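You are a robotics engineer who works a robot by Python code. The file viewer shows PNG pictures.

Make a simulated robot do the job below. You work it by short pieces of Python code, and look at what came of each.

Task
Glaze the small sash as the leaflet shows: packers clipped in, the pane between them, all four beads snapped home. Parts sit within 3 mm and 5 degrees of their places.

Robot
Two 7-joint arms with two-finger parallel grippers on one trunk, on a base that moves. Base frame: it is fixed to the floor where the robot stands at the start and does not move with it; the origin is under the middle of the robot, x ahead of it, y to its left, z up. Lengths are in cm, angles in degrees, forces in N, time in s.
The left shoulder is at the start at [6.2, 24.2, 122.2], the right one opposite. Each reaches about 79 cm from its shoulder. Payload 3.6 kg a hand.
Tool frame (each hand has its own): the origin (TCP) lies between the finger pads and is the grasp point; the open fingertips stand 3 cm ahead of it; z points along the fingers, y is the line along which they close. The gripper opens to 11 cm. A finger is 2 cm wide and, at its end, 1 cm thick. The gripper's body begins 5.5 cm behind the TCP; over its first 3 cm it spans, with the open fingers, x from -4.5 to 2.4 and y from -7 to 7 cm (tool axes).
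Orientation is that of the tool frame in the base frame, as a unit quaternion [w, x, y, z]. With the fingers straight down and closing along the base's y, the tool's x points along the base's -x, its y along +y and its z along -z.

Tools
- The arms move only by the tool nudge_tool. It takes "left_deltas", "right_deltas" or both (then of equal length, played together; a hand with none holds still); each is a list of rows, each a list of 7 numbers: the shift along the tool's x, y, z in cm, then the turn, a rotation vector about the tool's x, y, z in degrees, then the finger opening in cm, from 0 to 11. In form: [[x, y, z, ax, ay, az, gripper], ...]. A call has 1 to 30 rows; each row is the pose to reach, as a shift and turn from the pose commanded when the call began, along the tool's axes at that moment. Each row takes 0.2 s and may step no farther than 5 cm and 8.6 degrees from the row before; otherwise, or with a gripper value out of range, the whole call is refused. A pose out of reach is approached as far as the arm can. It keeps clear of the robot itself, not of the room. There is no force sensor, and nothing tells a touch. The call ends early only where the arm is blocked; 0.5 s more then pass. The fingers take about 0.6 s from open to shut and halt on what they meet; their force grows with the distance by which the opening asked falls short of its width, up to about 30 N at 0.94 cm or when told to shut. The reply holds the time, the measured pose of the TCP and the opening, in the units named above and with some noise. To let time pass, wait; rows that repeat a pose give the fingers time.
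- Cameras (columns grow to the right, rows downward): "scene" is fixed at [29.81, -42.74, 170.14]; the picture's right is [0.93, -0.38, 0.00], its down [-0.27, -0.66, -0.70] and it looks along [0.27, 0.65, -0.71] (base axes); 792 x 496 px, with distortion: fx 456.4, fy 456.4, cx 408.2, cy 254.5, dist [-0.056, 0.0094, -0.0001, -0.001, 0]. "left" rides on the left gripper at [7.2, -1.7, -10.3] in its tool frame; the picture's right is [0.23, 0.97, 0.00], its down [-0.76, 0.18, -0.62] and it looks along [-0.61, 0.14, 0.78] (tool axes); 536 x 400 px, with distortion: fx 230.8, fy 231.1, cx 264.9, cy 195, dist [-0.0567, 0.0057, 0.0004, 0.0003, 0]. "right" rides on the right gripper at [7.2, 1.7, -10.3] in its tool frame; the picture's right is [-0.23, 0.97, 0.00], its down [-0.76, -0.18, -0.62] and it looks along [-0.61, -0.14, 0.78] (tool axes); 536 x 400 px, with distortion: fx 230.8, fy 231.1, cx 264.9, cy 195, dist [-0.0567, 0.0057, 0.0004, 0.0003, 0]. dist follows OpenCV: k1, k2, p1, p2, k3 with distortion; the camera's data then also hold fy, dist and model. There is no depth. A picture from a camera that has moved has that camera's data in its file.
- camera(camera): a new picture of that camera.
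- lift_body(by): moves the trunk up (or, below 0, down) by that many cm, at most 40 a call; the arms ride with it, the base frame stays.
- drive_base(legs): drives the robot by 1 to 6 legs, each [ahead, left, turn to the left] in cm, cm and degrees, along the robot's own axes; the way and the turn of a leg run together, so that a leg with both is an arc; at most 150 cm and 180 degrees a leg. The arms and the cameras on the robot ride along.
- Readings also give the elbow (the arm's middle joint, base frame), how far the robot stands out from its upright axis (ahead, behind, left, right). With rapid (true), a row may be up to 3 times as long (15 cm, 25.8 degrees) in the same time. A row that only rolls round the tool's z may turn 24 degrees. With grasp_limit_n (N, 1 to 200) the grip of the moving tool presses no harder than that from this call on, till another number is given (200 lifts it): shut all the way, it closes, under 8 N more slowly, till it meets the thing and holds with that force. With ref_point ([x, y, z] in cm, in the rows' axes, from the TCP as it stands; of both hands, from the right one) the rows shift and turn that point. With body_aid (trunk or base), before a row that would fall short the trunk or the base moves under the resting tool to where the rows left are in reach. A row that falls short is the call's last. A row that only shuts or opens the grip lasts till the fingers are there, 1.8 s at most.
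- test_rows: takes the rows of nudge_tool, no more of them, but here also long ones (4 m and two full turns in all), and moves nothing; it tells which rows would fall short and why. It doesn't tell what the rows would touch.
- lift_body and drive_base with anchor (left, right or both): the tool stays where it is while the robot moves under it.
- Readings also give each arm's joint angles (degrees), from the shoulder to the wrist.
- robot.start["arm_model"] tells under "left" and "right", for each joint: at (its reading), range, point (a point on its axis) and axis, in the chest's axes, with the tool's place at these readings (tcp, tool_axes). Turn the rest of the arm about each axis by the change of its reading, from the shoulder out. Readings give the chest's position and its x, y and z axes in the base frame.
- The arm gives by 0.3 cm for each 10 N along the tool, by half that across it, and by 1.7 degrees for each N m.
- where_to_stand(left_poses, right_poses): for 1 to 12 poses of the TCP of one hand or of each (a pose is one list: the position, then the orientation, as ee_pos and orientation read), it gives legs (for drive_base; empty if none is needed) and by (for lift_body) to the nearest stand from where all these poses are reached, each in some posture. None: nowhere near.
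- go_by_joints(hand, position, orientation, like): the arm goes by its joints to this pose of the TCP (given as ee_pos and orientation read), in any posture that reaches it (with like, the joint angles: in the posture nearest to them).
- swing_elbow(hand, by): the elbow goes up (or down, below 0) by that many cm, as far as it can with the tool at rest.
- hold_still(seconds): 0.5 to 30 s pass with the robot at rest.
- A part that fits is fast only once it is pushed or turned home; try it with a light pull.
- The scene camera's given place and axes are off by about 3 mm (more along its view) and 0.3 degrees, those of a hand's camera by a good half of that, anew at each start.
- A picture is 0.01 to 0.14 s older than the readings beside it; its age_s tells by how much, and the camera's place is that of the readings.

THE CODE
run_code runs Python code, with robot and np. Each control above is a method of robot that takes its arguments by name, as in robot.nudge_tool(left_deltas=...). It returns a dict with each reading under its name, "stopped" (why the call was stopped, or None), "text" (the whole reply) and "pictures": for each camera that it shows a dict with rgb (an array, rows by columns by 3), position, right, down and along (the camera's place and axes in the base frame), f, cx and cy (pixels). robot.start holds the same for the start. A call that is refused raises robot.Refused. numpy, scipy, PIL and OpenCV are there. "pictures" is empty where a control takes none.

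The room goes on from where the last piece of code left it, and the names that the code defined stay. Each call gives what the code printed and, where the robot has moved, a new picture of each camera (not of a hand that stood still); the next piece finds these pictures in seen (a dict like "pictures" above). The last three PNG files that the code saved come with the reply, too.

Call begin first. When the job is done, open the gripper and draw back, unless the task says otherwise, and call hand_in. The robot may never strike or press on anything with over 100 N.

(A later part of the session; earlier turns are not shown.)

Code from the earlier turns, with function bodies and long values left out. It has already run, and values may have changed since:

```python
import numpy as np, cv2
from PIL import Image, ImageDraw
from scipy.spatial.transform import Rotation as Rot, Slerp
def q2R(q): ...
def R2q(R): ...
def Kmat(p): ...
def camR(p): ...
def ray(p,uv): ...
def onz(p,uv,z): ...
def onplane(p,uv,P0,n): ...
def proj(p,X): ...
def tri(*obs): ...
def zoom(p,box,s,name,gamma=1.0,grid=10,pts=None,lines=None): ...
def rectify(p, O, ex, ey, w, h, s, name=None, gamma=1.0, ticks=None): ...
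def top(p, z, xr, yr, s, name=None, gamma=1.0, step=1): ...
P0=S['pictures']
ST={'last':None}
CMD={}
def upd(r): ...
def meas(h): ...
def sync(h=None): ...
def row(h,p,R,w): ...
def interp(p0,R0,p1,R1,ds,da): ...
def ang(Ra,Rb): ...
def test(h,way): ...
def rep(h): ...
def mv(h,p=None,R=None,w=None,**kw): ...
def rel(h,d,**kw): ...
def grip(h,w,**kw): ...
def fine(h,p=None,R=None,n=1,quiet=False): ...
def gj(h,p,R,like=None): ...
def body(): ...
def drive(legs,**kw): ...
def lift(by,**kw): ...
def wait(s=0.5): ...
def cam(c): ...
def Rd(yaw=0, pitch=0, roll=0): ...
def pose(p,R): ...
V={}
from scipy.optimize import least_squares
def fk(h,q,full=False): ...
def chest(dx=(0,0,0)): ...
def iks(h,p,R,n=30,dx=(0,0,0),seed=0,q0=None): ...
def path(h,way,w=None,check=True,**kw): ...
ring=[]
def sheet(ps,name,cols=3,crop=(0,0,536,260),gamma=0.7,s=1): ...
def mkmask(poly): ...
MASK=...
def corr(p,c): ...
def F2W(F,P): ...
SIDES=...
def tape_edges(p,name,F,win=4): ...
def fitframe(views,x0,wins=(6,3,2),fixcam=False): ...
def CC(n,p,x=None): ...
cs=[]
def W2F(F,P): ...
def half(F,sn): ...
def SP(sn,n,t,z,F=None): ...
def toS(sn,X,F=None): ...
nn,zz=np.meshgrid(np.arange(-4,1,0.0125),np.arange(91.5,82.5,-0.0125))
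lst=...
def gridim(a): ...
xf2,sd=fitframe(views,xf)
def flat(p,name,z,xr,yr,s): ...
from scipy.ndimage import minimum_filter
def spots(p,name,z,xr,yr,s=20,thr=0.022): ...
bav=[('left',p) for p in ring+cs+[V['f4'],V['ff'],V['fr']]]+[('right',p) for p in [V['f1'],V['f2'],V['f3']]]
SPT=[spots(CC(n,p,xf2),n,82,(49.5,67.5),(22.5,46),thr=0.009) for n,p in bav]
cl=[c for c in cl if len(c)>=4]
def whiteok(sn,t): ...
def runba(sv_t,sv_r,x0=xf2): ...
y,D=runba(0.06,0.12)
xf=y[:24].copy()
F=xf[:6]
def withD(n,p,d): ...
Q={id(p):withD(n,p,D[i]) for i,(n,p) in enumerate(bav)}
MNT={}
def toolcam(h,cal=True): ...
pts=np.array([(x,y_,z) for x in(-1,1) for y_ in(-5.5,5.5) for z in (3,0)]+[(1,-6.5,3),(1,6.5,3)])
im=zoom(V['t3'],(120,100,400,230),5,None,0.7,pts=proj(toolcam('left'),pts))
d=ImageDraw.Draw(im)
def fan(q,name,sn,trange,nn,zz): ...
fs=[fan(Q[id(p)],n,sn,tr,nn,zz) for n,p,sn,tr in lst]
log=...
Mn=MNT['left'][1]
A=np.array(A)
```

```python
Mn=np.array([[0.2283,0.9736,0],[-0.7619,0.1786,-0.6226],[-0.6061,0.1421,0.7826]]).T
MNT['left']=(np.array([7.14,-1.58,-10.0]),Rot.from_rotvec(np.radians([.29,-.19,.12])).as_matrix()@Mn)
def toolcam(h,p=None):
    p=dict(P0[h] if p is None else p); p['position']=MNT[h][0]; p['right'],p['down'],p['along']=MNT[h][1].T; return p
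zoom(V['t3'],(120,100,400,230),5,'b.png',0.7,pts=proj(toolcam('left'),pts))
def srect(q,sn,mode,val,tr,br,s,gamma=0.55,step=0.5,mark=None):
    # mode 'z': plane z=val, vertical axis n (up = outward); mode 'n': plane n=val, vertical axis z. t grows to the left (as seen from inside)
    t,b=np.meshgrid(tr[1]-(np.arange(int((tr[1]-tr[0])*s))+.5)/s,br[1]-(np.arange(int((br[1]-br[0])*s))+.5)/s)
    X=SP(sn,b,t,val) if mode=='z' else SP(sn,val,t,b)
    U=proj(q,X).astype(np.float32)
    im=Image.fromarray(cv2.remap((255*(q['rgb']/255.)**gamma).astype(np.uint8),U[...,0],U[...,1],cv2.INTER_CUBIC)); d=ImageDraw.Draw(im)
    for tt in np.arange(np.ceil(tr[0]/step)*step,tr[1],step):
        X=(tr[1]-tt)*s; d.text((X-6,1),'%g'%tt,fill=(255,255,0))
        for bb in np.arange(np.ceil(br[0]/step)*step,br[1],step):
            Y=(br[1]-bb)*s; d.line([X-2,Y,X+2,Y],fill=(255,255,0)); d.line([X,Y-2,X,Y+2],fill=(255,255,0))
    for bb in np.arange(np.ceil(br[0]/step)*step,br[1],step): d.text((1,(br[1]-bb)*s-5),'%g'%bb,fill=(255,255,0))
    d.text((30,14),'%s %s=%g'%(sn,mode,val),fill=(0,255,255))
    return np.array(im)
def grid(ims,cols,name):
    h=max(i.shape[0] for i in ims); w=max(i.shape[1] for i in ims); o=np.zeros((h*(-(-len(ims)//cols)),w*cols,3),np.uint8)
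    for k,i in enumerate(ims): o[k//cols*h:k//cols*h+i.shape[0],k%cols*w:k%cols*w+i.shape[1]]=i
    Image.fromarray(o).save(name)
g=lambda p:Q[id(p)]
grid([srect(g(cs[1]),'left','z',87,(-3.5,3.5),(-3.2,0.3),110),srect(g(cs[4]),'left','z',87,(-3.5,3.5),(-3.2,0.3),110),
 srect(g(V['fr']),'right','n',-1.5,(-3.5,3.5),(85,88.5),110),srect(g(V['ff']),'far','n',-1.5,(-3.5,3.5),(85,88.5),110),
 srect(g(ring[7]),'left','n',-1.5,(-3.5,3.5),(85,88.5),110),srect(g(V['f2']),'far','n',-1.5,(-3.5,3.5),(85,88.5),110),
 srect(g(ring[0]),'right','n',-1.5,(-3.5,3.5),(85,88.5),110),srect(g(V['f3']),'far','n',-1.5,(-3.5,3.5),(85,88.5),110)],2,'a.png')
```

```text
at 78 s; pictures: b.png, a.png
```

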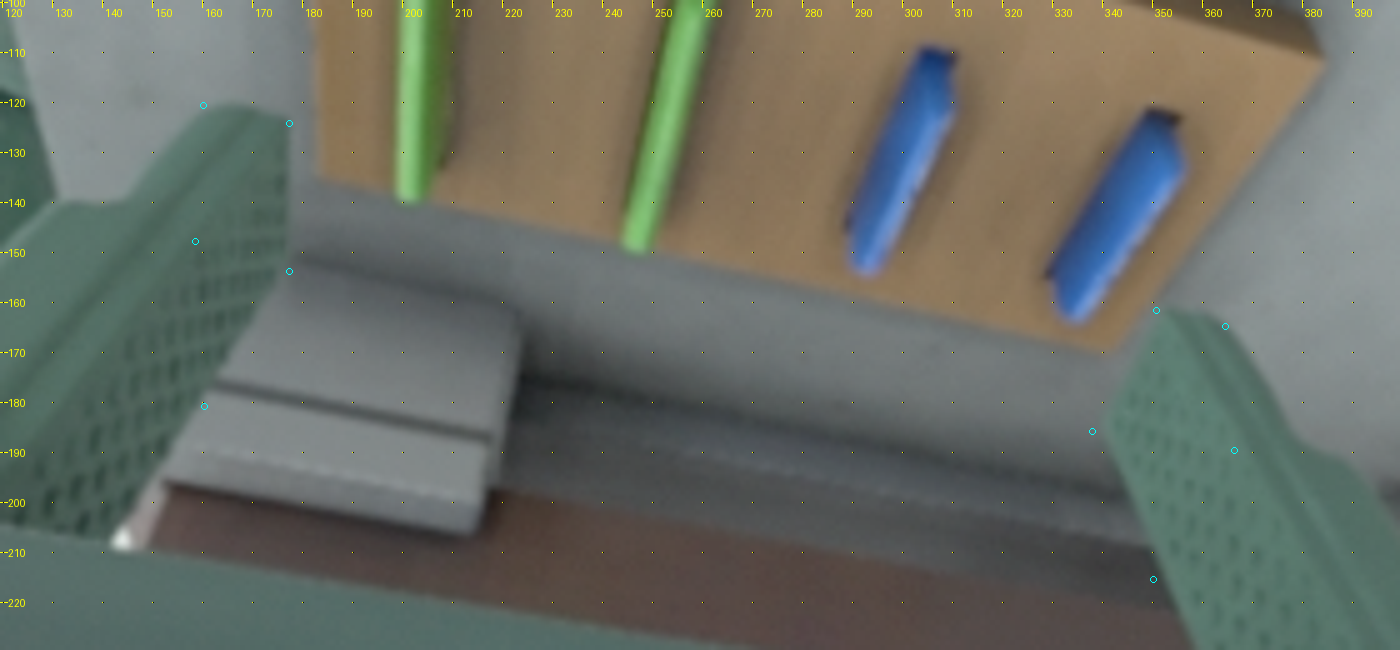

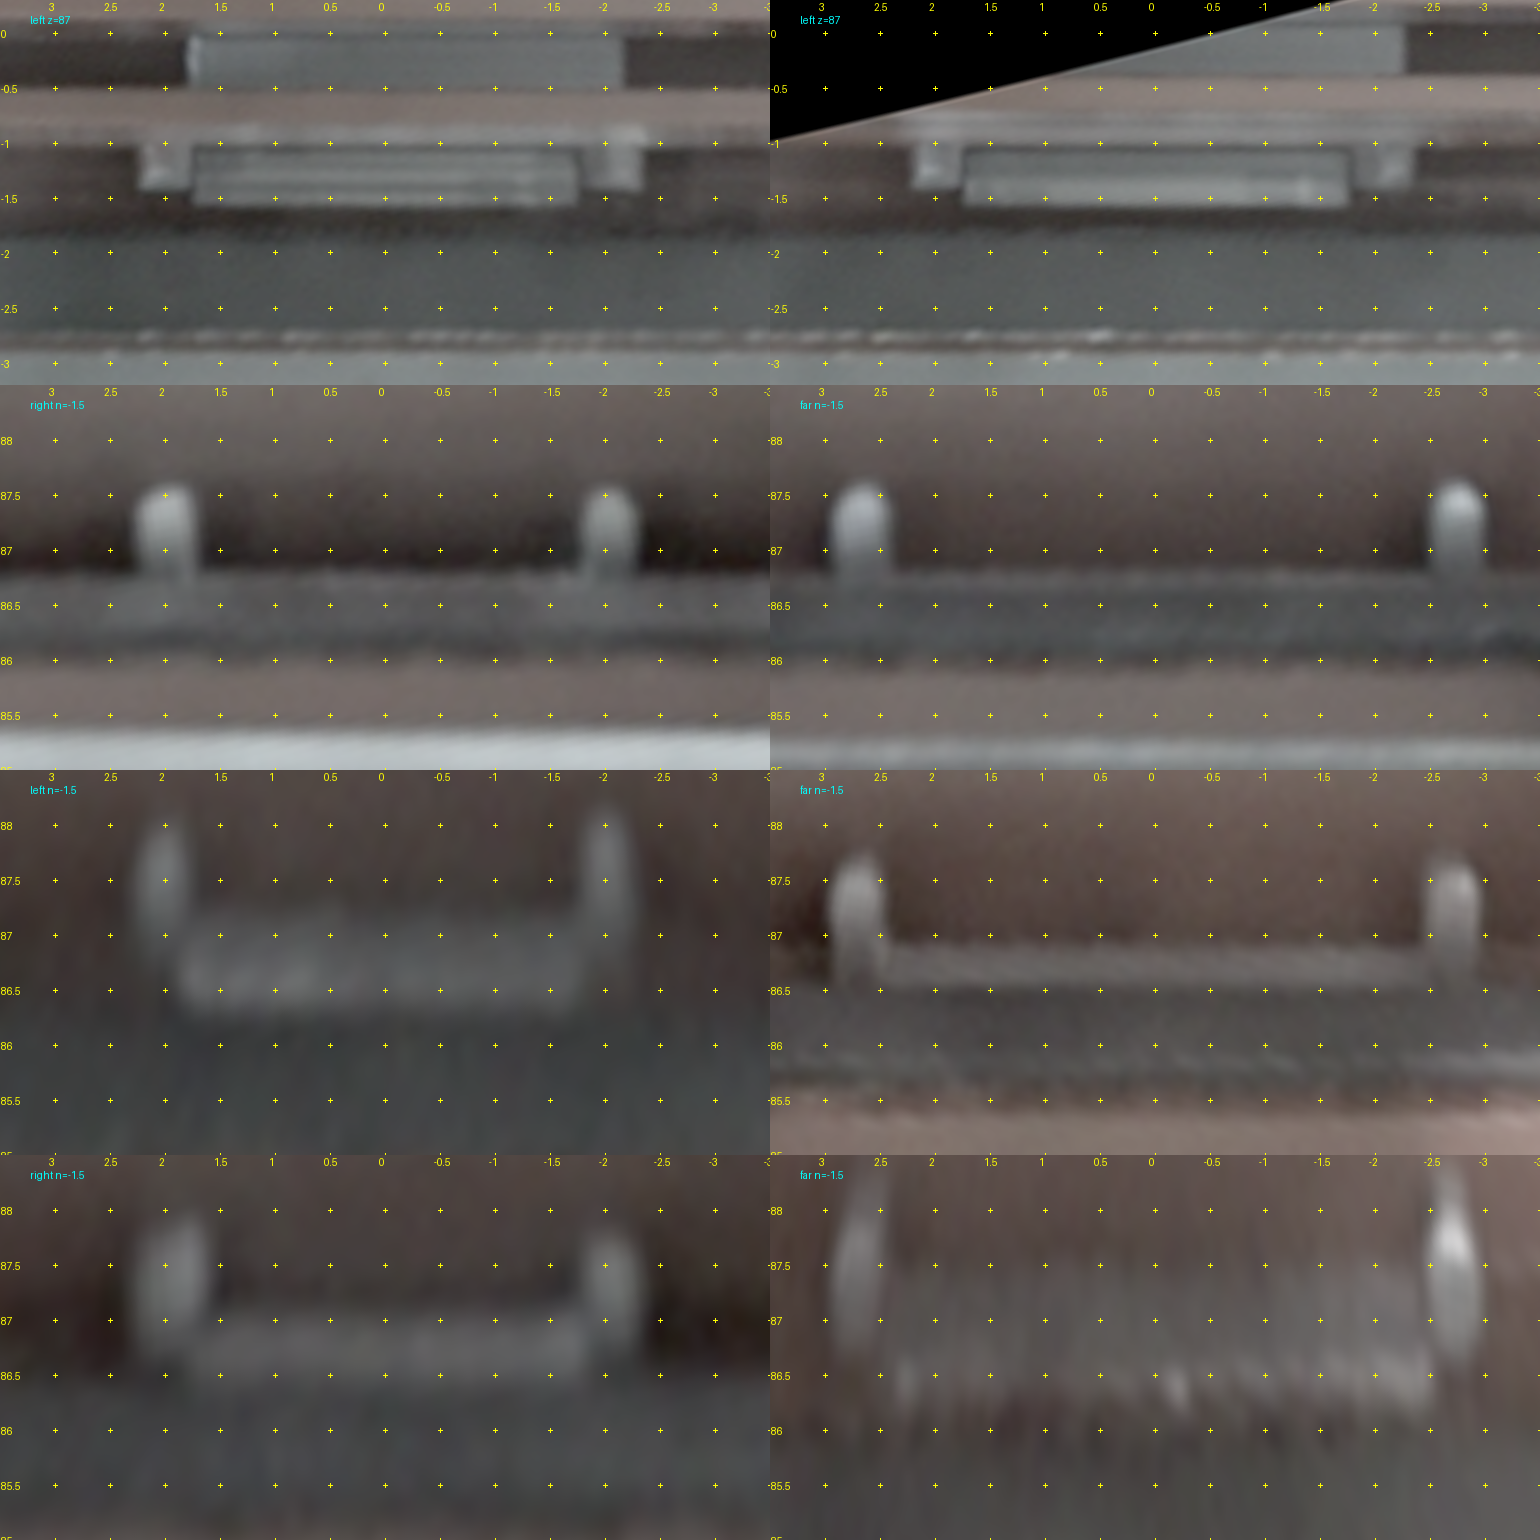

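```python
t1,t2,t3=[CC('left',V[k]) for k in('t1','t2','t3')]
print('tray',tri((t1,(338.5,22)),(t2,(338.5,35.5)),(t3,(180.5,56.5))))
print('tray',tri((t1,(277.5,194)),(t2,(269.5,186.3)),(t3,(384.5,112))))
print('tray',tri((t1,(212.5,182)),(t2,(204,174)),(t3,(341,170.5))))
print('g1 top +y',tri((t1,(318.5,51)),(t2,(307.5,76)),(t3,(203,88))))
print('g1 top -y',tri((t1,(248.5,28)),(t2,(222.5,53.5)),(t3,(201.5,139.5))))
print('g2 top +y',tri((t1,(299.5,106)),(t2,(285.5,126.5)),(t3,(258.5,101))))
print('g2 top -y',tri((t1,(238,91.5)),(t2,(218.5,110.5)),(t3,(246.5,149.5))))
print('b1 top +y',tri((t1,(277,149)),(t2,(264.5,159.5)),(t3,(307.5,121))))
print('b1 top -y',tri((t1,(238,140.5)),(t2,(224,151.5)),(t3,(293,154))))
print('b2 top +y',tri((t1,(266.5,184.5)),(t2,(255,183.5)),(t3,(354,133))))
print('b2 top -y',tri((t1,(230.5,177)),(t2,(220,177)),(t3,(334,163.5))))
a=np.array(top(t1,84.3,(44,62),(59,68),60,None,0.7,1)); b=np.array(top(t3,84.3,(44,62),(59,68),60,None,0.7,1)); c=np.array(top(t2,84.3,(44,62),(59,68),60,None,0.7,1))
grid([a,b,c],3,'a.png')
```

```text
tray (array([44.92, 66.43, 83.22]), [array([1.4, 1.3]), array([-1.2, -1.7]), array([-0. ,  0.5])])
tray (array([60.77, 66.19, 83.19]), [array([1.2, 0.1]), array([-1.1, -0.4]), array([0.2, 0.2])])
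tray (array([60.67, 59.06, 83.27]), [array([ 1. , -0.4]), array([-0.5, -0.4]), array([0.6, 0.8])])
g1 top +y (array([46.86, 65.34, 84.68]), [array([1.1, 0.5]), array([-0.9, -0.8]), array([0.1, 0.3])])
g1 top -y (array([46.76, 60.42, 84.59]), [array([1.7, 2.6]), array([-1., -3.]), array([-0.2,  1. ])])
g2 top +y (array([50.84, 65.24, 84.6 ]), [array([0.8, 0.7]), array([-0.2, -1.1]), array([0.1, 0.8])])
g2 top -y (array([50.78, 60.39, 84.6 ]), [array([1.7, 0. ]), array([-1.1, -1.1]), array([0.7, 0.9])])
b1 top +y (array([54.86, 64.52, 84.55]), [array([1.4, 0.3]), array([-0.7, -1. ]), array([0.5, 1. ])])
b1 top -y (array([54.82, 61.04, 84.63]), [array([1.5, 0.5]), array([-1. , -1.1]), array([0.3, 0.8])])
b2 top +y (array([58.86, 64.44, 84.48]), [array([ 0.7, -0.3]), array([-0.2, -0.5]), array([0.6, 0.9])])
b2 top -y (array([58.81, 60.89, 84.52]), [array([1.2, 0.2]), array([-0.8, -0.7]), array([0.3, 0.7])])
at 78 s; pictures: a.png
```

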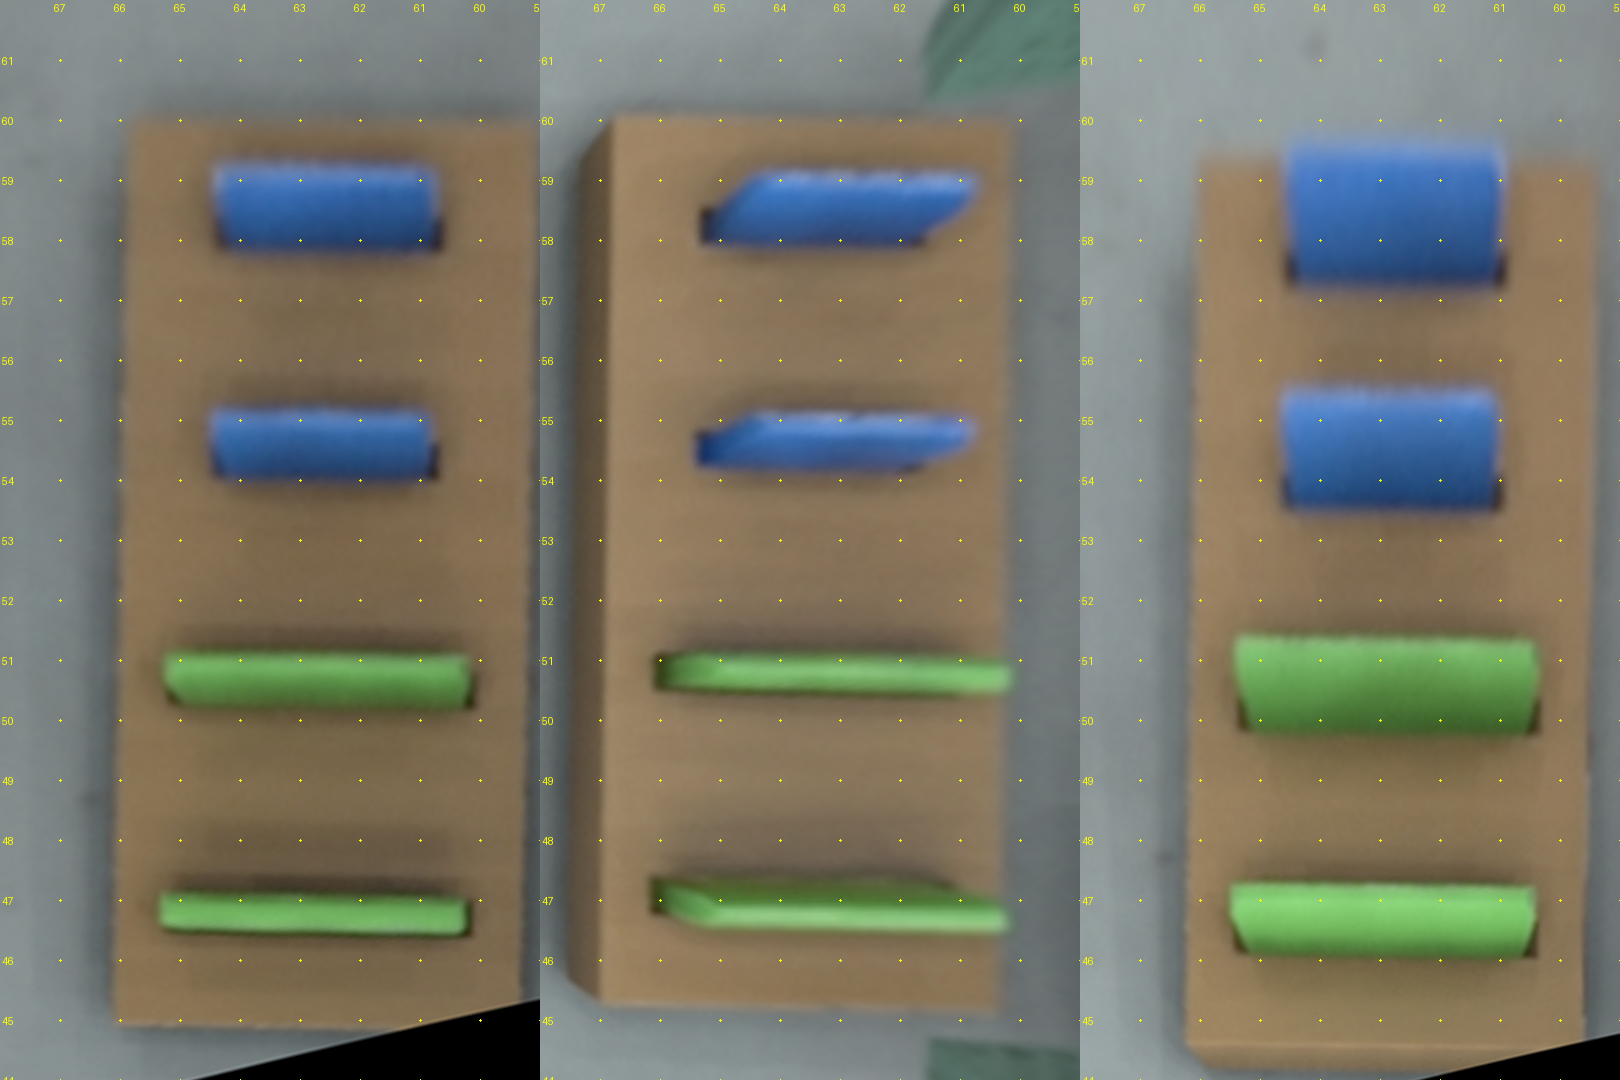

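```python
def snap(h,settle=True):
    if settle: wait()
    p=cam(h); q=CC(h,p); tp,tR=meas(h)
    if h=='left':
        pos=tp+tR@MNT[h][0]; R=tR@MNT[h][1]
        q['position']=(q['position']+pos)/2
        R=R@Rot.from_rotvec(Rot.from_matrix(R.T@camR(q)).as_rotvec()/2).as_matrix(); q['right'],q['down'],q['along']=R.T
        q['tR']=R@MNT[h][1].T; q['tp']=q['position']-q['tR']@MNT[h][0]
    else: q['tp'],q['tR']=tp,tR
    q['cmd']=CMD[h]; q['w']=ST['last'][h+'_width']
    return q
YF=F[2]
path('left',[((50,62.9,99),Rd(YF)),((45.95,62.88,89.5),Rd(YF))],w=6.8,ds=2.5)
fine('left')
q=snap('left'); V['g1']=q; print(q['tp'])
top(q,84.62,(44,53),(58,68),130,'a.png',0.7,0.5)
```

```text
left t 80.8 pos [45.84 62.86 89.49] err [-0.11 -0.02 -0.01] rot err [ 0.23 -0.    0.05] w 6.76 elb [23.77, 75.9, 122.3] q [81.1, 85.9, -106.6, 118.9, 93.5, -75.0, 57.3]
left t 81.3 pos [45.9  62.91 89.59] err [-0.05  0.03  0.09] rot err [ 0.23 -0.    0.05] w 6.76 elb [23.88, 76.14, 122.21] q [81.1, 85.7, -106.6, 118.8, 93.5, -75.1, 57.4]
[45.93 62.98 89.6 ]
at 82 s; pictures: scene, left, a.png
```

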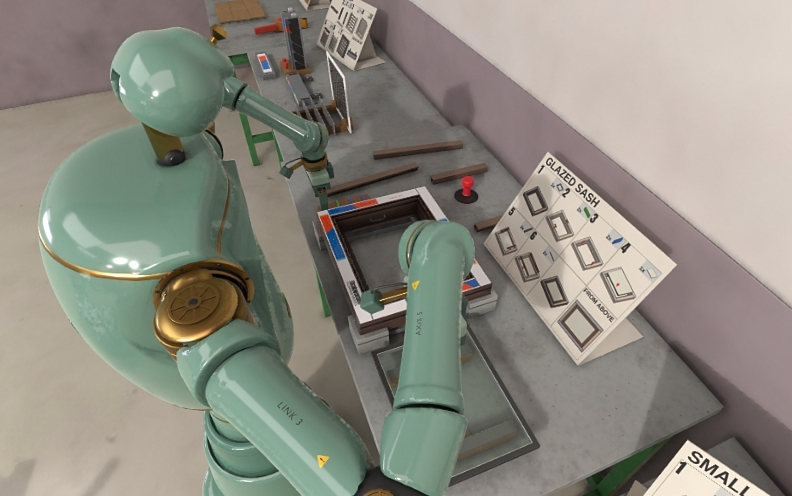

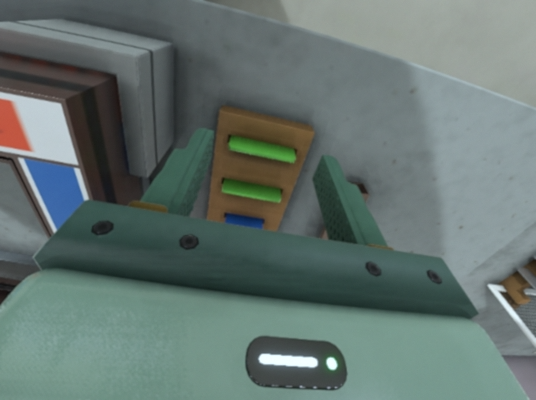

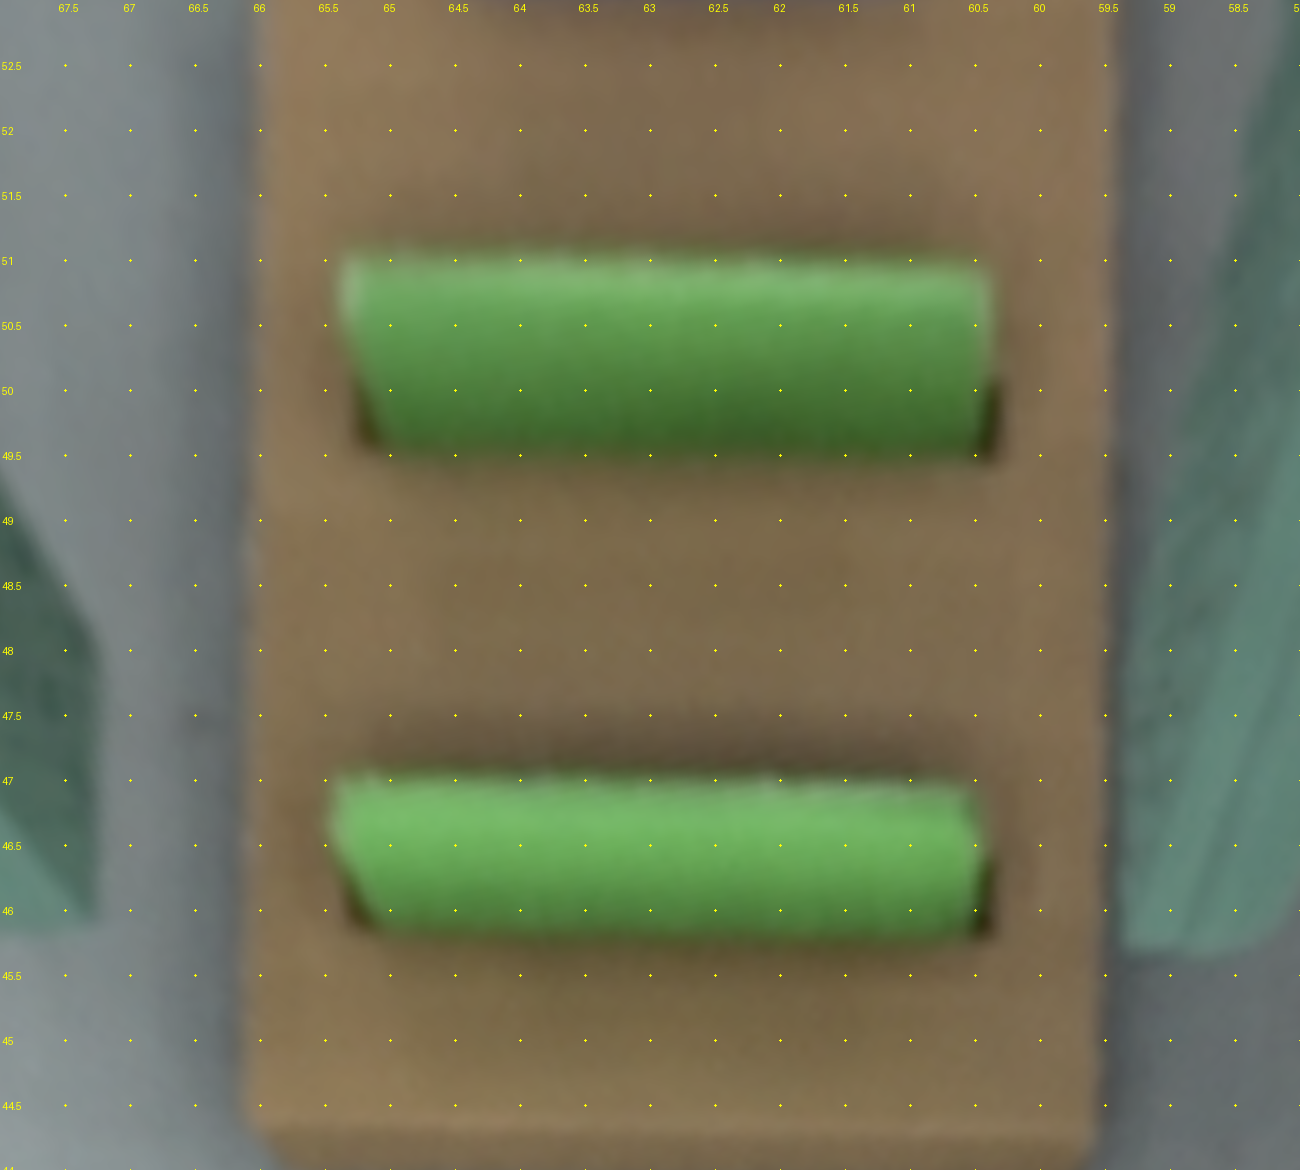

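```python
def goto(h,p,R,q=None,**kw):
    # move so that the camera-estimated tool pose of snapshot q becomes (p,R)
    cp,cR=q['cmd']; return mv(h,cp+(np.array(p)-q['tp']),R@q['tR'].T@cR if R is not None else cR,**kw)
goto('left',(46.0,62.97,86.72),Rd(YF),q,ds=1,w=6.2)
q=snap('left'); V['g1b']=q; print(q['tp'])
def trect(q,mode,val,ar,br,s,gamma=0.7,step=0.5):
    # plane in the tool frame. mode 'x': plane x=val, picture right=-y, down=+z ; mode 'z': plane z=val, right=-y, down=+x
    a,b=np.meshgrid(ar[1]-(np.arange(int((ar[1]-ar[0])*s))+.5)/s,br[0]+(np.arange(int((br[1]-br[0])*s))+.5)/s)
    X=np.stack([a*0+val,a,b] if mode=='x' else [b,a,a*0+val],-1)
    U=proj(q,q['tp']+X@q['tR'].T).astype(np.float32)
    im=Image.fromarray(cv2.remap((255*(q['rgb']/255.)**gamma).astype(np.uint8),U[...,0],U[...,1],cv2.INTER_CUBIC)); d=ImageDraw.Draw(im)
    for tt in np.arange(np.ceil(ar[0]/step)*step,ar[1],step):
        X=(ar[1]-tt)*s; d.text((X-6,1),'%g'%tt,fill=(255,255,0))
        for bb in np.arange(np.ceil(br[0]/step)*step,br[1],step):
            Y=(bb-br[0])*s; d.line([X-2,Y,X+2,Y],fill=(255,255,0)); d.line([X,Y-2,X,Y+2],fill=(255,255,0))
    for bb in np.arange(np.ceil(br[0]/step)*step,br[1],step): d.text((1,(bb-br[0])*s-5),'%g'%bb,fill=(255,255,0))
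    d.text((30,14),'tool %s=%g'%(mode,val),fill=(0,255,255))
    return np.array(im)
grid([trect(q,'z',2.1,(-4.5,4.5),(-2,2),140),trect(q,'x',-0.5,(-4.5,4.5),(1,5),140)],1,'a.png')
```

```text
left t 82.8 pos [46.15 63.06 86.79] err [0.13 0.19 0.17] rot err [-0.05  0.2   0.28] w 6.19 elb [25.27, 75.94, 121.55] q [77.8, 82.9, -107.9, 115.1, 90.3, -69.4, 55.8]
[46.17 63.04 86.74]
at 83 s; pictures: scene, left, a.png
```

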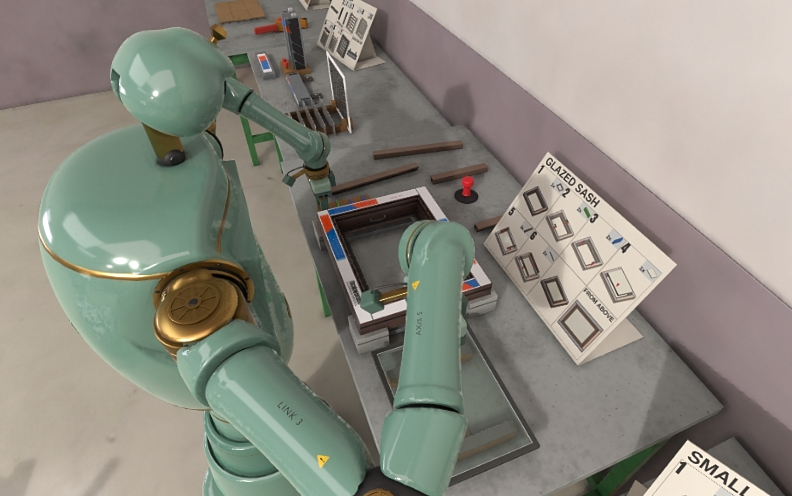

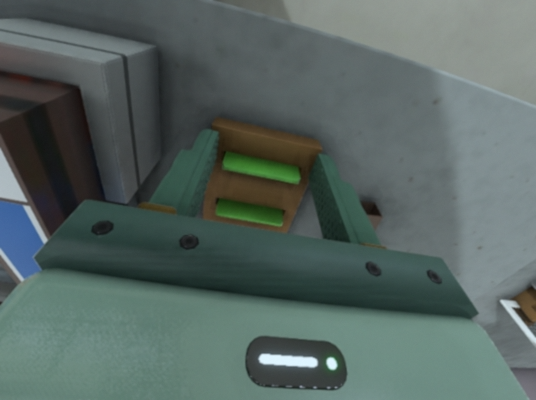

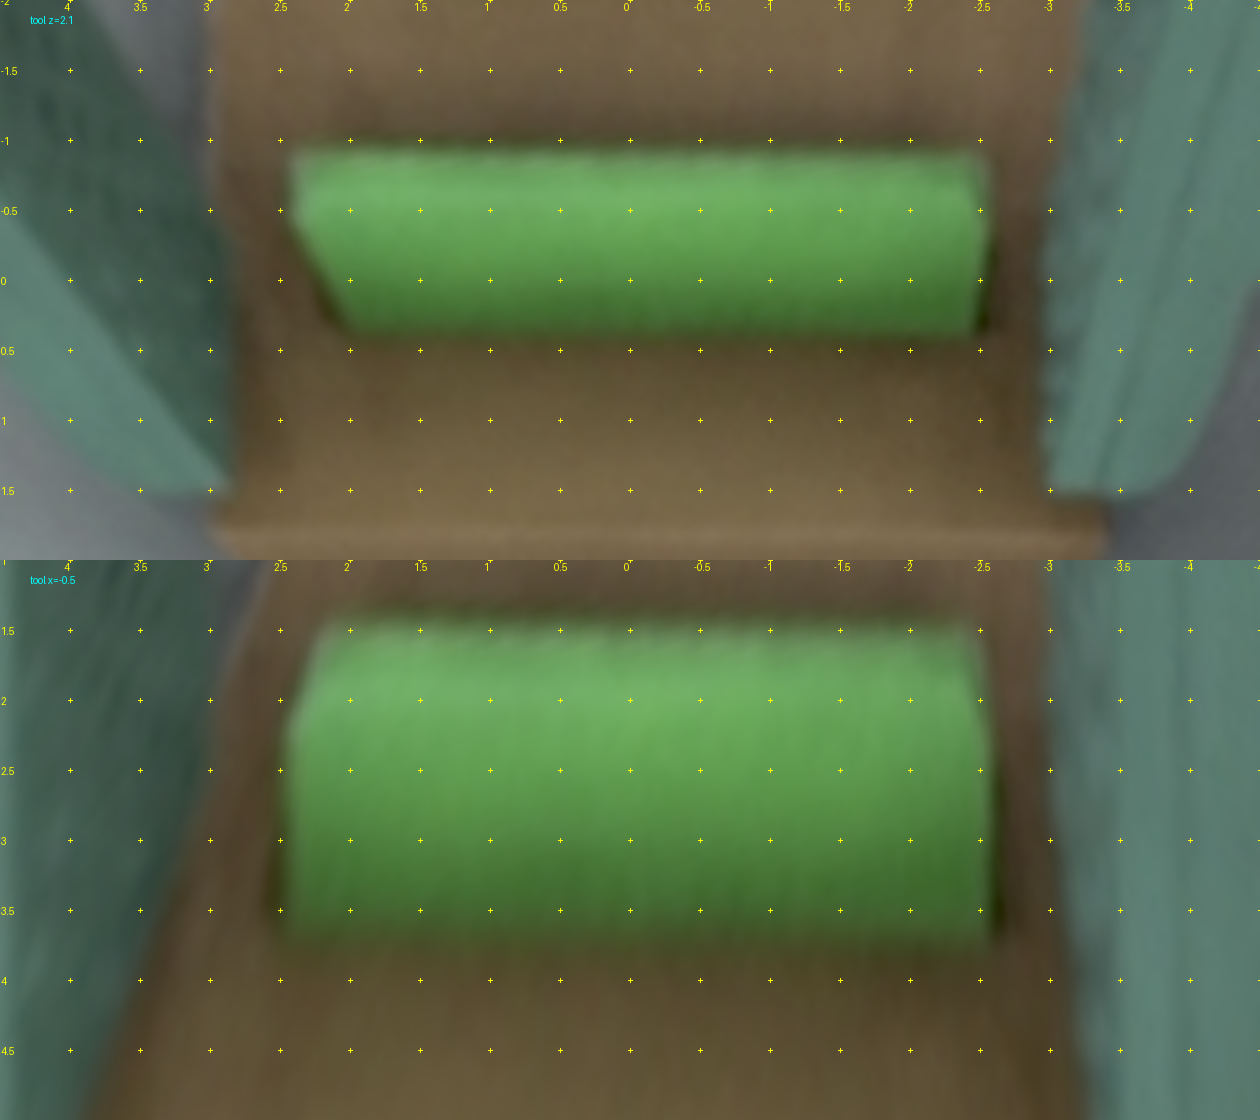

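```python
rel('left',(-0.1,-0.07,0))
grip('left',0,grasp_limit_n=22); wait()
q=snap('left'); a=trect(q,'x',-0.5,(-4.5,4.5),(1,5),140); print(q['tp'],q['w'])
rel('left',(0,0,3),ds=0.6)
q=snap('left'); V['g1c']=q; print(q['tp'],q['w'])
grid([a,trect(q,'x',-0.5,(-4.5,4.5),(1,5.5),140)],1,'a.png')
```

```text
left t 83.6 pos [45.98 62.94 86.7 ] err [0.06 0.14 0.08] rot err [-0.05  0.2   0.28] w 6.19 elb [25.27, 75.94, 121.55] q [77.6, 82.9, -108.0, 115.2, 90.0, -69.3, 55.9]
left t 84.4 pos [45.95 62.99 86.74] err [0.03 0.19 0.12] rot err [-0.16  0.2  -0.3 ] w 4.89 elb [25.27, 75.94, 121.55] q [77.6, 83.0, -107.9, 115.2, 90.2, -69.4, 55.4]
[45.96 62.97 86.75] 4.89
left t 86.7 pos [45.98 62.9  89.7 ] err [0.06 0.1  0.08] rot err [-0.16  0.32 -0.3 ] w 4.89 elb [23.82, 76.19, 122.17] q [80.2, 85.7, -105.3, 118.6, 94.5, -75.4, 56.5]
[46.02 62.92 89.68] 4.89
at 87 s; pictures: scene, left, a.png
```

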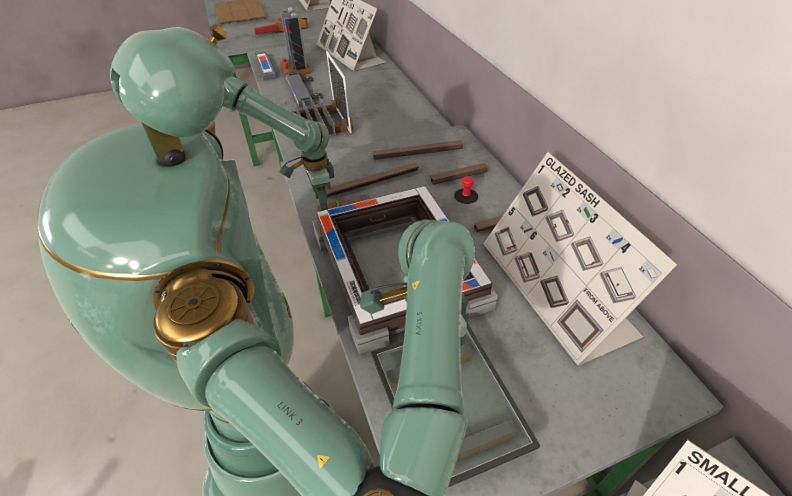

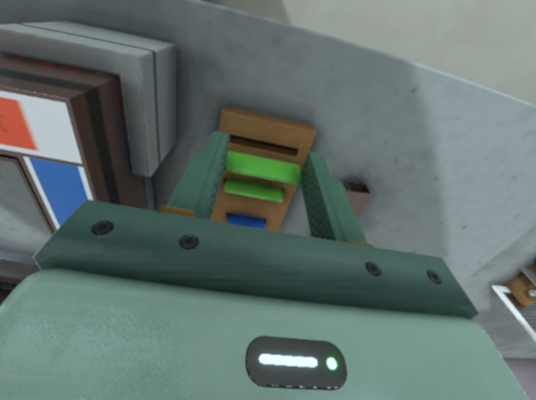

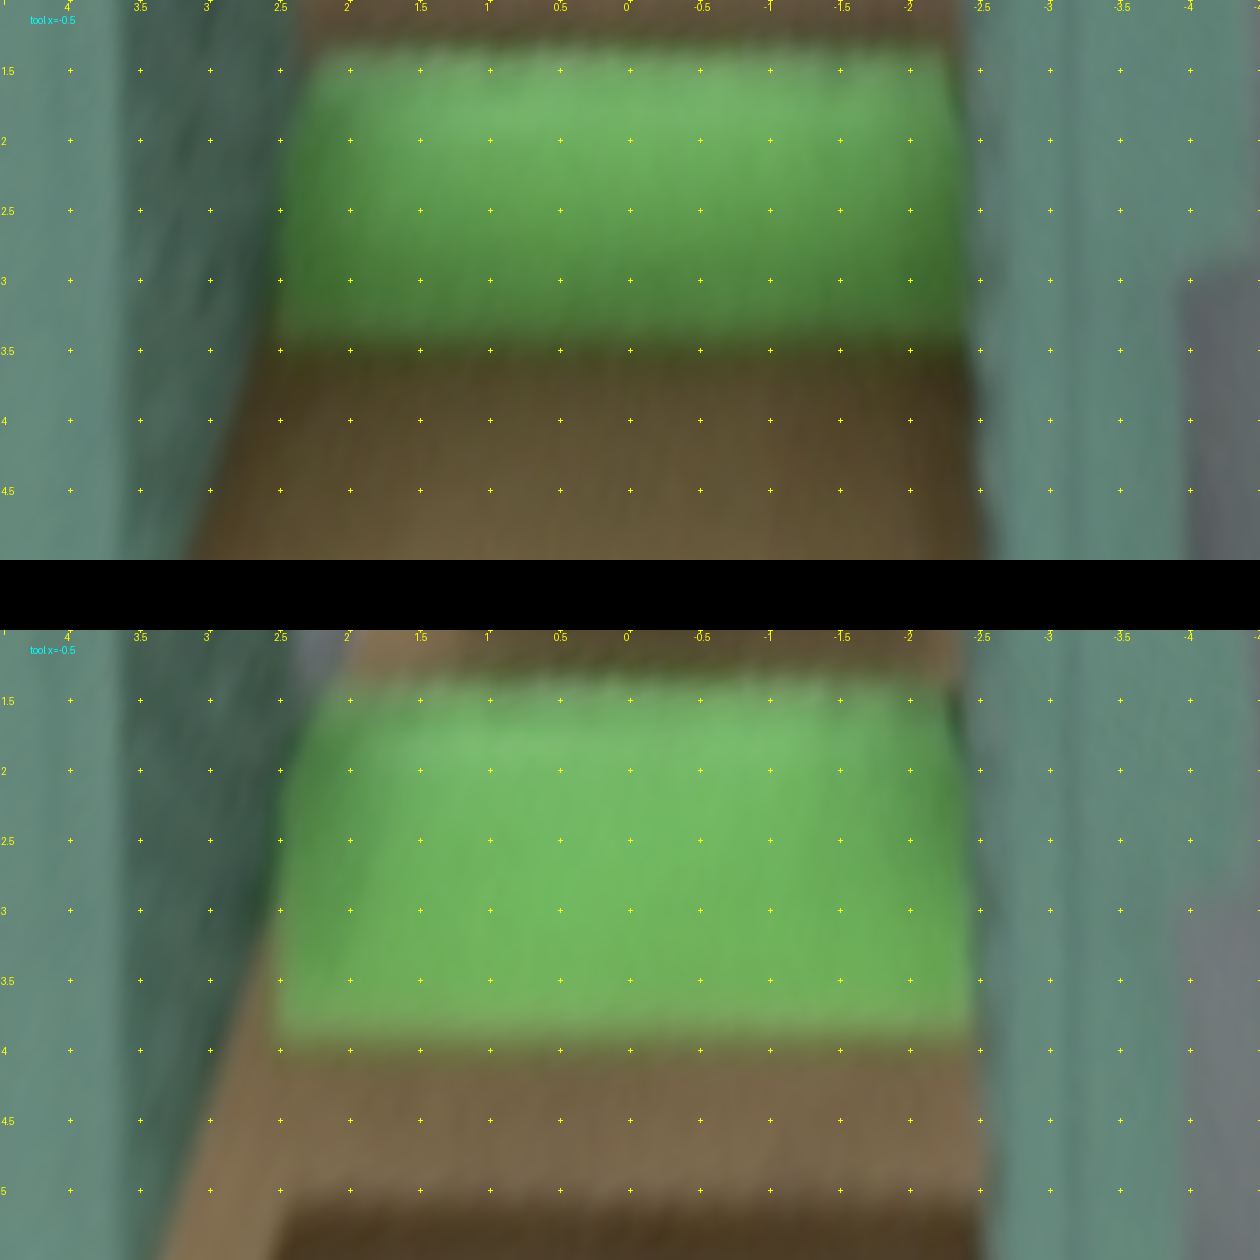

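```python
YAW={'far':0,'near':-180,'left':90,'right':-90}
def RS(sn,pitch=0): return Rd(YF+YAW[sn],pitch)
path('left',[((46,62.9,98),None),(SP('far',-3.0,0,98),RS('far')),(SP('far',-2.6,0,92.4),RS('far'))],ds=2.5)
fine('left')
q=snap('left'); print(toS('far',q['tp']),np.degrees(Rot.from_matrix(RS('far').T@q['tR']).as_rotvec()))
def loc(q,sn,name='left'):
    # n and t residual of the tape edge seen in this picture
    e=tape_edges(q,name,F,4); out={}
    for s in SIDES:
        U=[u for a,u in e if a==s and whiteok(s,toS(s,onz(q,u,F[3]))[1])]
        if len(U)>5: X=toS(s,onz(q,np.array(U),F[3])); out[s]=(round(float(np.median(X[:,0])),2),len(U))
    return out
print(loc(q,'far'))
grid([srect(q,'far','n',-1.4,(-5,5),(85.5,91),130)],1,'a.png')
zoom(q,(180,100,360,230),7,'b.png',0.6)
```

```text
left t 92.1 pos [68.89 34.26 92.46] err [0.06 0.14 0.06] rot err [-0.34  0.12 -0.29] w 4.89 elb [48.73, 54.17, 118.76] q [85.8, 21.5, -98.3, 70.9, 111.9, -90.2, 75.8]
left t 92.6 pos [68.85 33.91 92.44] err [ 0.02 -0.21  0.04] rot err [ 0.23 -0.12  0.28] w 4.89 elb [48.88, 53.57, 118.92] q [85.9, 21.1, -98.6, 70.8, 111.6, -90.2, 76.8]
[-2.57 -0.15 92.43] [-0.18 -0.1  -0.26]
{'far': (-0.06, 9), 'left': (-0.14, 12)}
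at 93 s; pictures: scene, left, a.png, b.png
```

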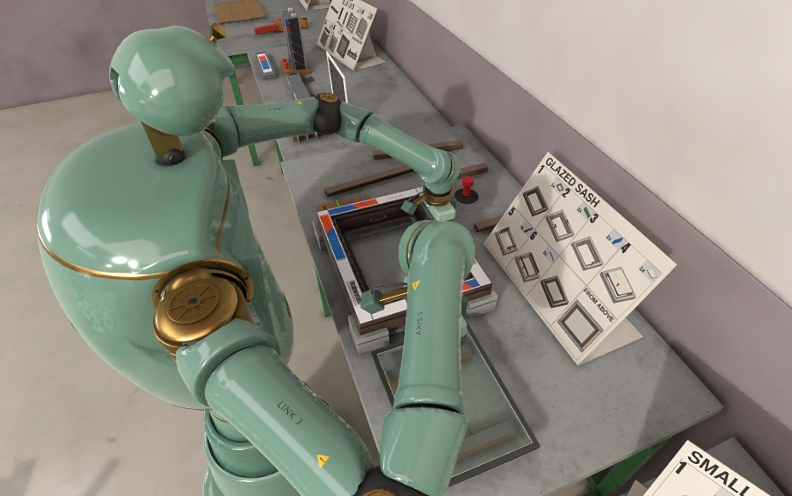

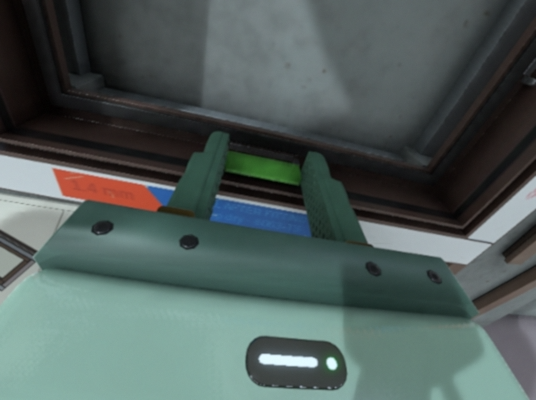

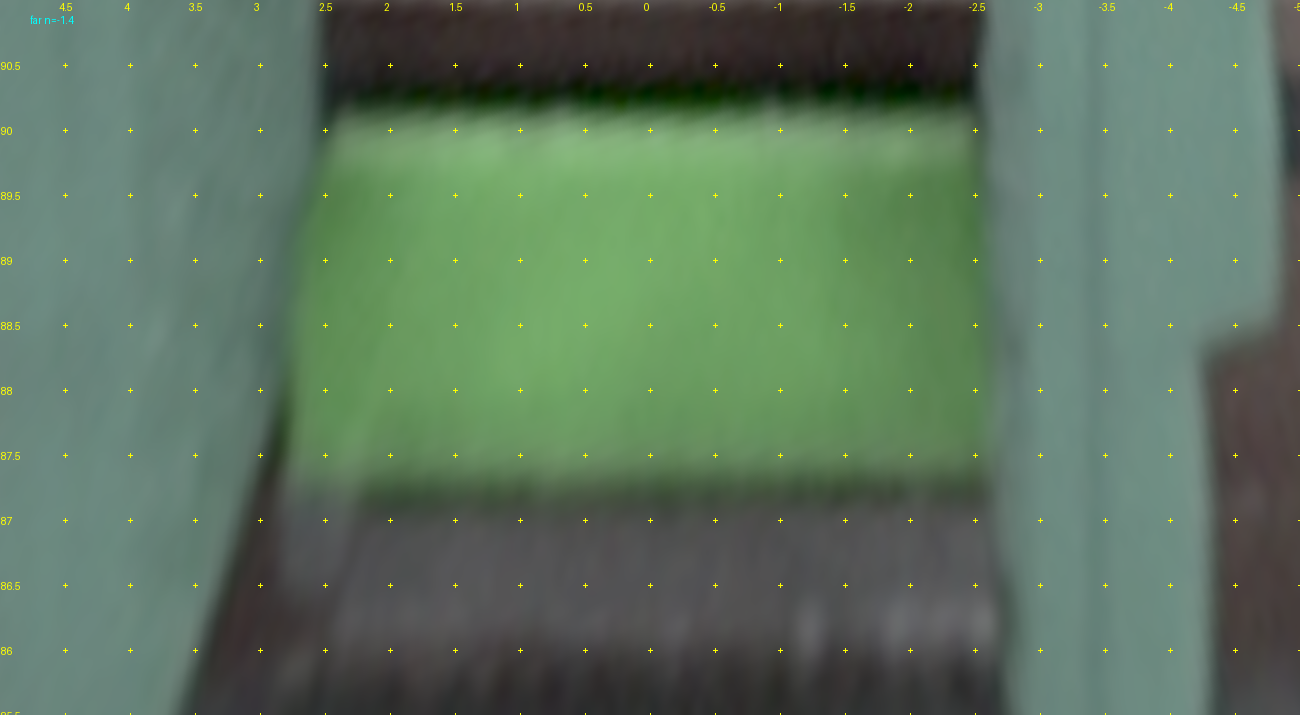

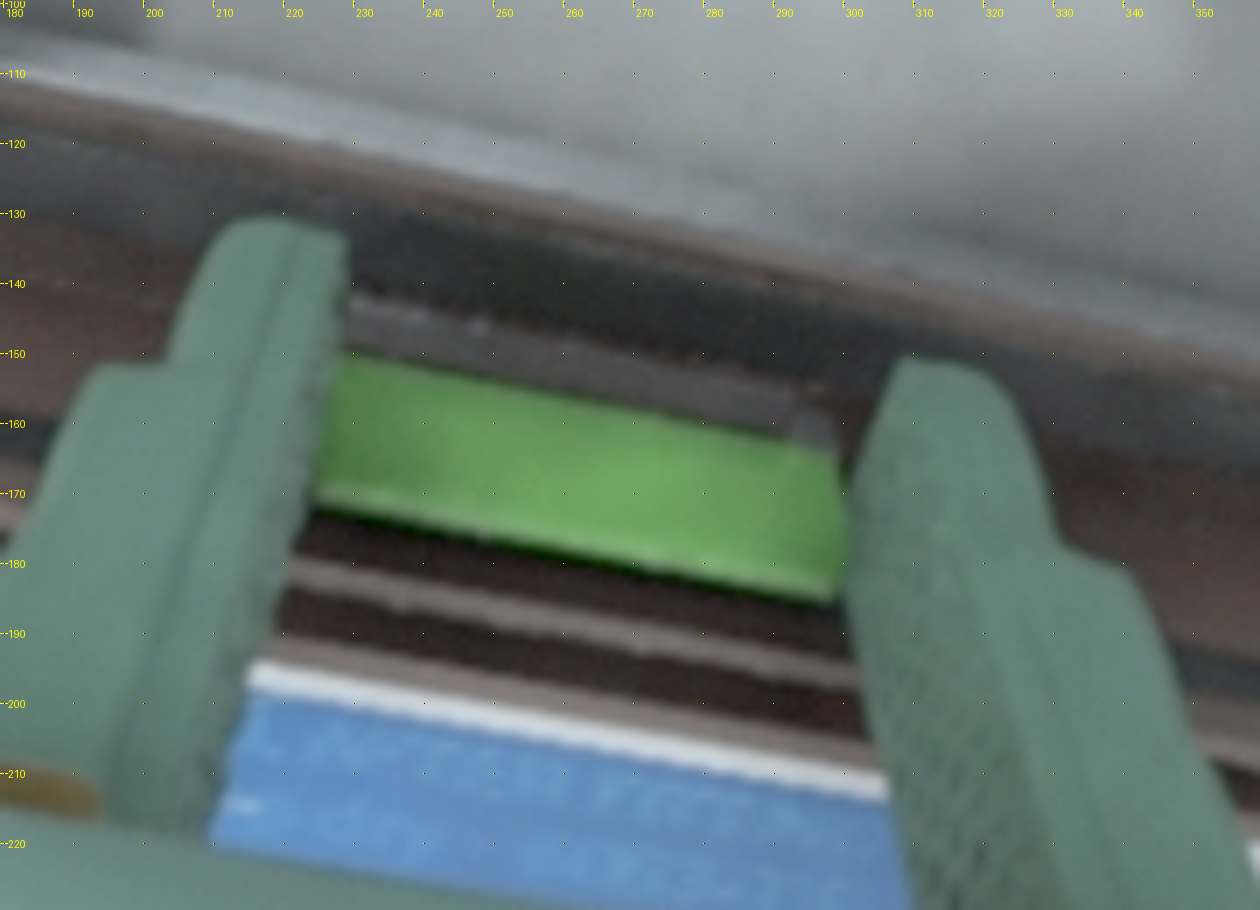

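```python
npt=len(cl); ZB=y[24]; MAP=np.c_[y[25:25+2*npt].reshape(-1,2),np.full(npt,ZB)]
MASK_OPEN=MASK['left'].copy()
def fmask(w,extra=None):
    tc=toolcam('left'); m=np.ones((400,536),np.uint8)
    cv2.fillPoly(m,[np.array([(0,400),(0,300),(18,236),(50,192),(88,197),(442,254),(480,315),(536,390),(536,400)],np.int32)],0)
    boxes=[]
    for s in(-1,1):
        boxes.append([(x,s*(w/2+d),z) for x in(-1.1,1.1) for d in(0,1.1) for z in(3.1,-5)])
        boxes.append([(x,s*(w/2+d),z) for x in(-1.1,1.1) for d in(0,1.9) for z in(0.8,-5)])
    for b in boxes+(extra or []):
        cv2.fillConvexPoly(m,cv2.convexHull(np.clip(proj(tc,np.array(b,float)),-2000,2000).astype(np.int32)),0)
    return cv2.erode(m,np.ones((7,7),np.uint8))
def locate(q,extra=None,mask=None,verbose=True,usespots=True):
    MASK['left']=fmask(q['w'],extra)
    if mask is not None: MASK['left']=MASK['left']*mask
    def app(d):
        o=dict(q); dR=Rot.from_rotvec(np.radians(d[3:])).as_matrix()
        o['tp']=q['tp']+d[:3]; o['tR']=dR@q['tR']; o['position']=o['tp']+dR@(q['position']-q['tp']); o['right'],o['down'],o['along']=(dR@camR(q)).T; return o
    d=np.zeros(6)
    S_=spots(q,'left',ZB,(49.5,67.5),(22.5,46),thr=0.008) if usespots else []
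    for it,rad in enumerate((0.35,0.15,0.12)):
        o=app(d); M=[]
        if S_:
            X=onz(o,np.array([u for _,u in S_]),ZB); Dm=X[:,None,:2]-MAP[None,:,:2]
            if it==0:
                c=Dm[np.linalg.norm(Dm,axis=2)<0.45]
                if len(c):
                    sc_=[(np.linalg.norm(c-a,axis=1)<0.08).sum() for a in c]; Dm=Dm-c[np.argmax(sc_)]; rad=0.12
            dist=np.linalg.norm(Dm,axis=2)
            M=[(dist[i].argmin(),S_[i][1]) for i in range(len(S_)) if dist[i].min()<rad]
        if len(M)<5: M=[]
        e=[(s,u) for s,u in tape_edges(o,'left',F,4 if it==0 else 3) if whiteok(s,toS(s,onz(o,u,F[3]))[1]) or np.linalg.norm(onz(o,u,F[3])-o['position'])<17]
        def res(d):
            o=app(d); out=[d[:3]/0.08,d[3:]/0.12]
            if M: out.append(((proj(o,MAP[[a[0] for a in M]])-np.array([a[1] for a in M]))/0.35).ravel())
            if e:
                dd=ray(o,np.array([a[1] for a in e])); r=np.zeros(len(e))
                for sn in SIDES:
                    A,B=SP(sn,0,np.array([0,1.]),F[3]); N=np.cross(A-o['position'],B-A); N/=np.linalg.norm(N)
                    m=np.array([b[0]==sn for b in e]); r[m]=dd[m]@N*o['f']
                out.append(r/0.8)
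            return np.concatenate(out)
        s=least_squares(res,d,loss='soft_l1'); d=s.x
    MASK['left']=MASK_OPEN
    if verbose: print('locate: spots',len(M),'/',len(S_),'edges',{k:sum(a[0]==k for a in e) for k in SIDES},'d',d,'med res',np.round(np.median(np.abs(s.fun[6:])),2) if len(s.fun)>6 else None,'sd',np.sqrt(np.diag(np.linalg.inv(s.jac.T@s.jac)))[:3])
    return app(d)
PK=[[(x,y_,z) for x in(-1.1,-.4) for y_ in(-2.6,2.6) for z in(2,4.2)]]
def look(sn,extra=None,pitch=0,R=None,**kw):
    q=locate(snap('left'),extra,**kw); R=RS(sn,pitch) if R is None else R
    print('  tool n,t,z',toS(sn,q['tp']),'rot(tool)',np.degrees(Rot.from_matrix(R.T@q['tR']).as_rotvec()),'cmd',toS(sn,q['cmd'][0]),'w',q['w']); return q
q=look('far',PK)
mv('left',CMD['left'][0]+SP('far',-2.2,0,91.9)-q['tp'],RS('far'),ds=0.5)
q=look('far',PK)
grid([srect(q,'far','n',-1.5,(-5,5),(85.5,91),130)],1,'a.png')
```

```text
locate: spots 41 / 64 edges {'far': 43, 'near': 0, 'left': 12, 'right': 0} d [0.05 0.12 0.   0.09 0.06 0.06] med res 0.22 sd [0.02 0.02 0.02]
  tool n,t,z [-2.51 -0.03 92.44] rot(tool) [-0.26 -0.04 -0.33] cmd [-2.6 -0.  92.4] w 4.89
left t 94.3 pos [69.07 34.07 92.02] err [-0.07 -0.08  0.16] rot err [ 0.11 -0.    0.28] w 4.89 elb [48.83, 53.47, 118.45] q [85.3, 20.6, -98.4, 69.2, 111.3, -89.8, 75.7]
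locate: spots 32 / 46 edges {'far': 44, 'near': 0, 'left': 11, 'right': 0} d [ 0.07  0.09  0.02 -0.02 -0.   -0.1 ] med res 0.15 sd [0.02 0.01 0.02]
  tool n,t,z [-2.25  0.06 92.01] rot(tool) [-0.06 -0.1  -0.17] cmd [-2.29  0.03 91.86] w 4.89
at 95 s; pictures: scene, left, a.png
```

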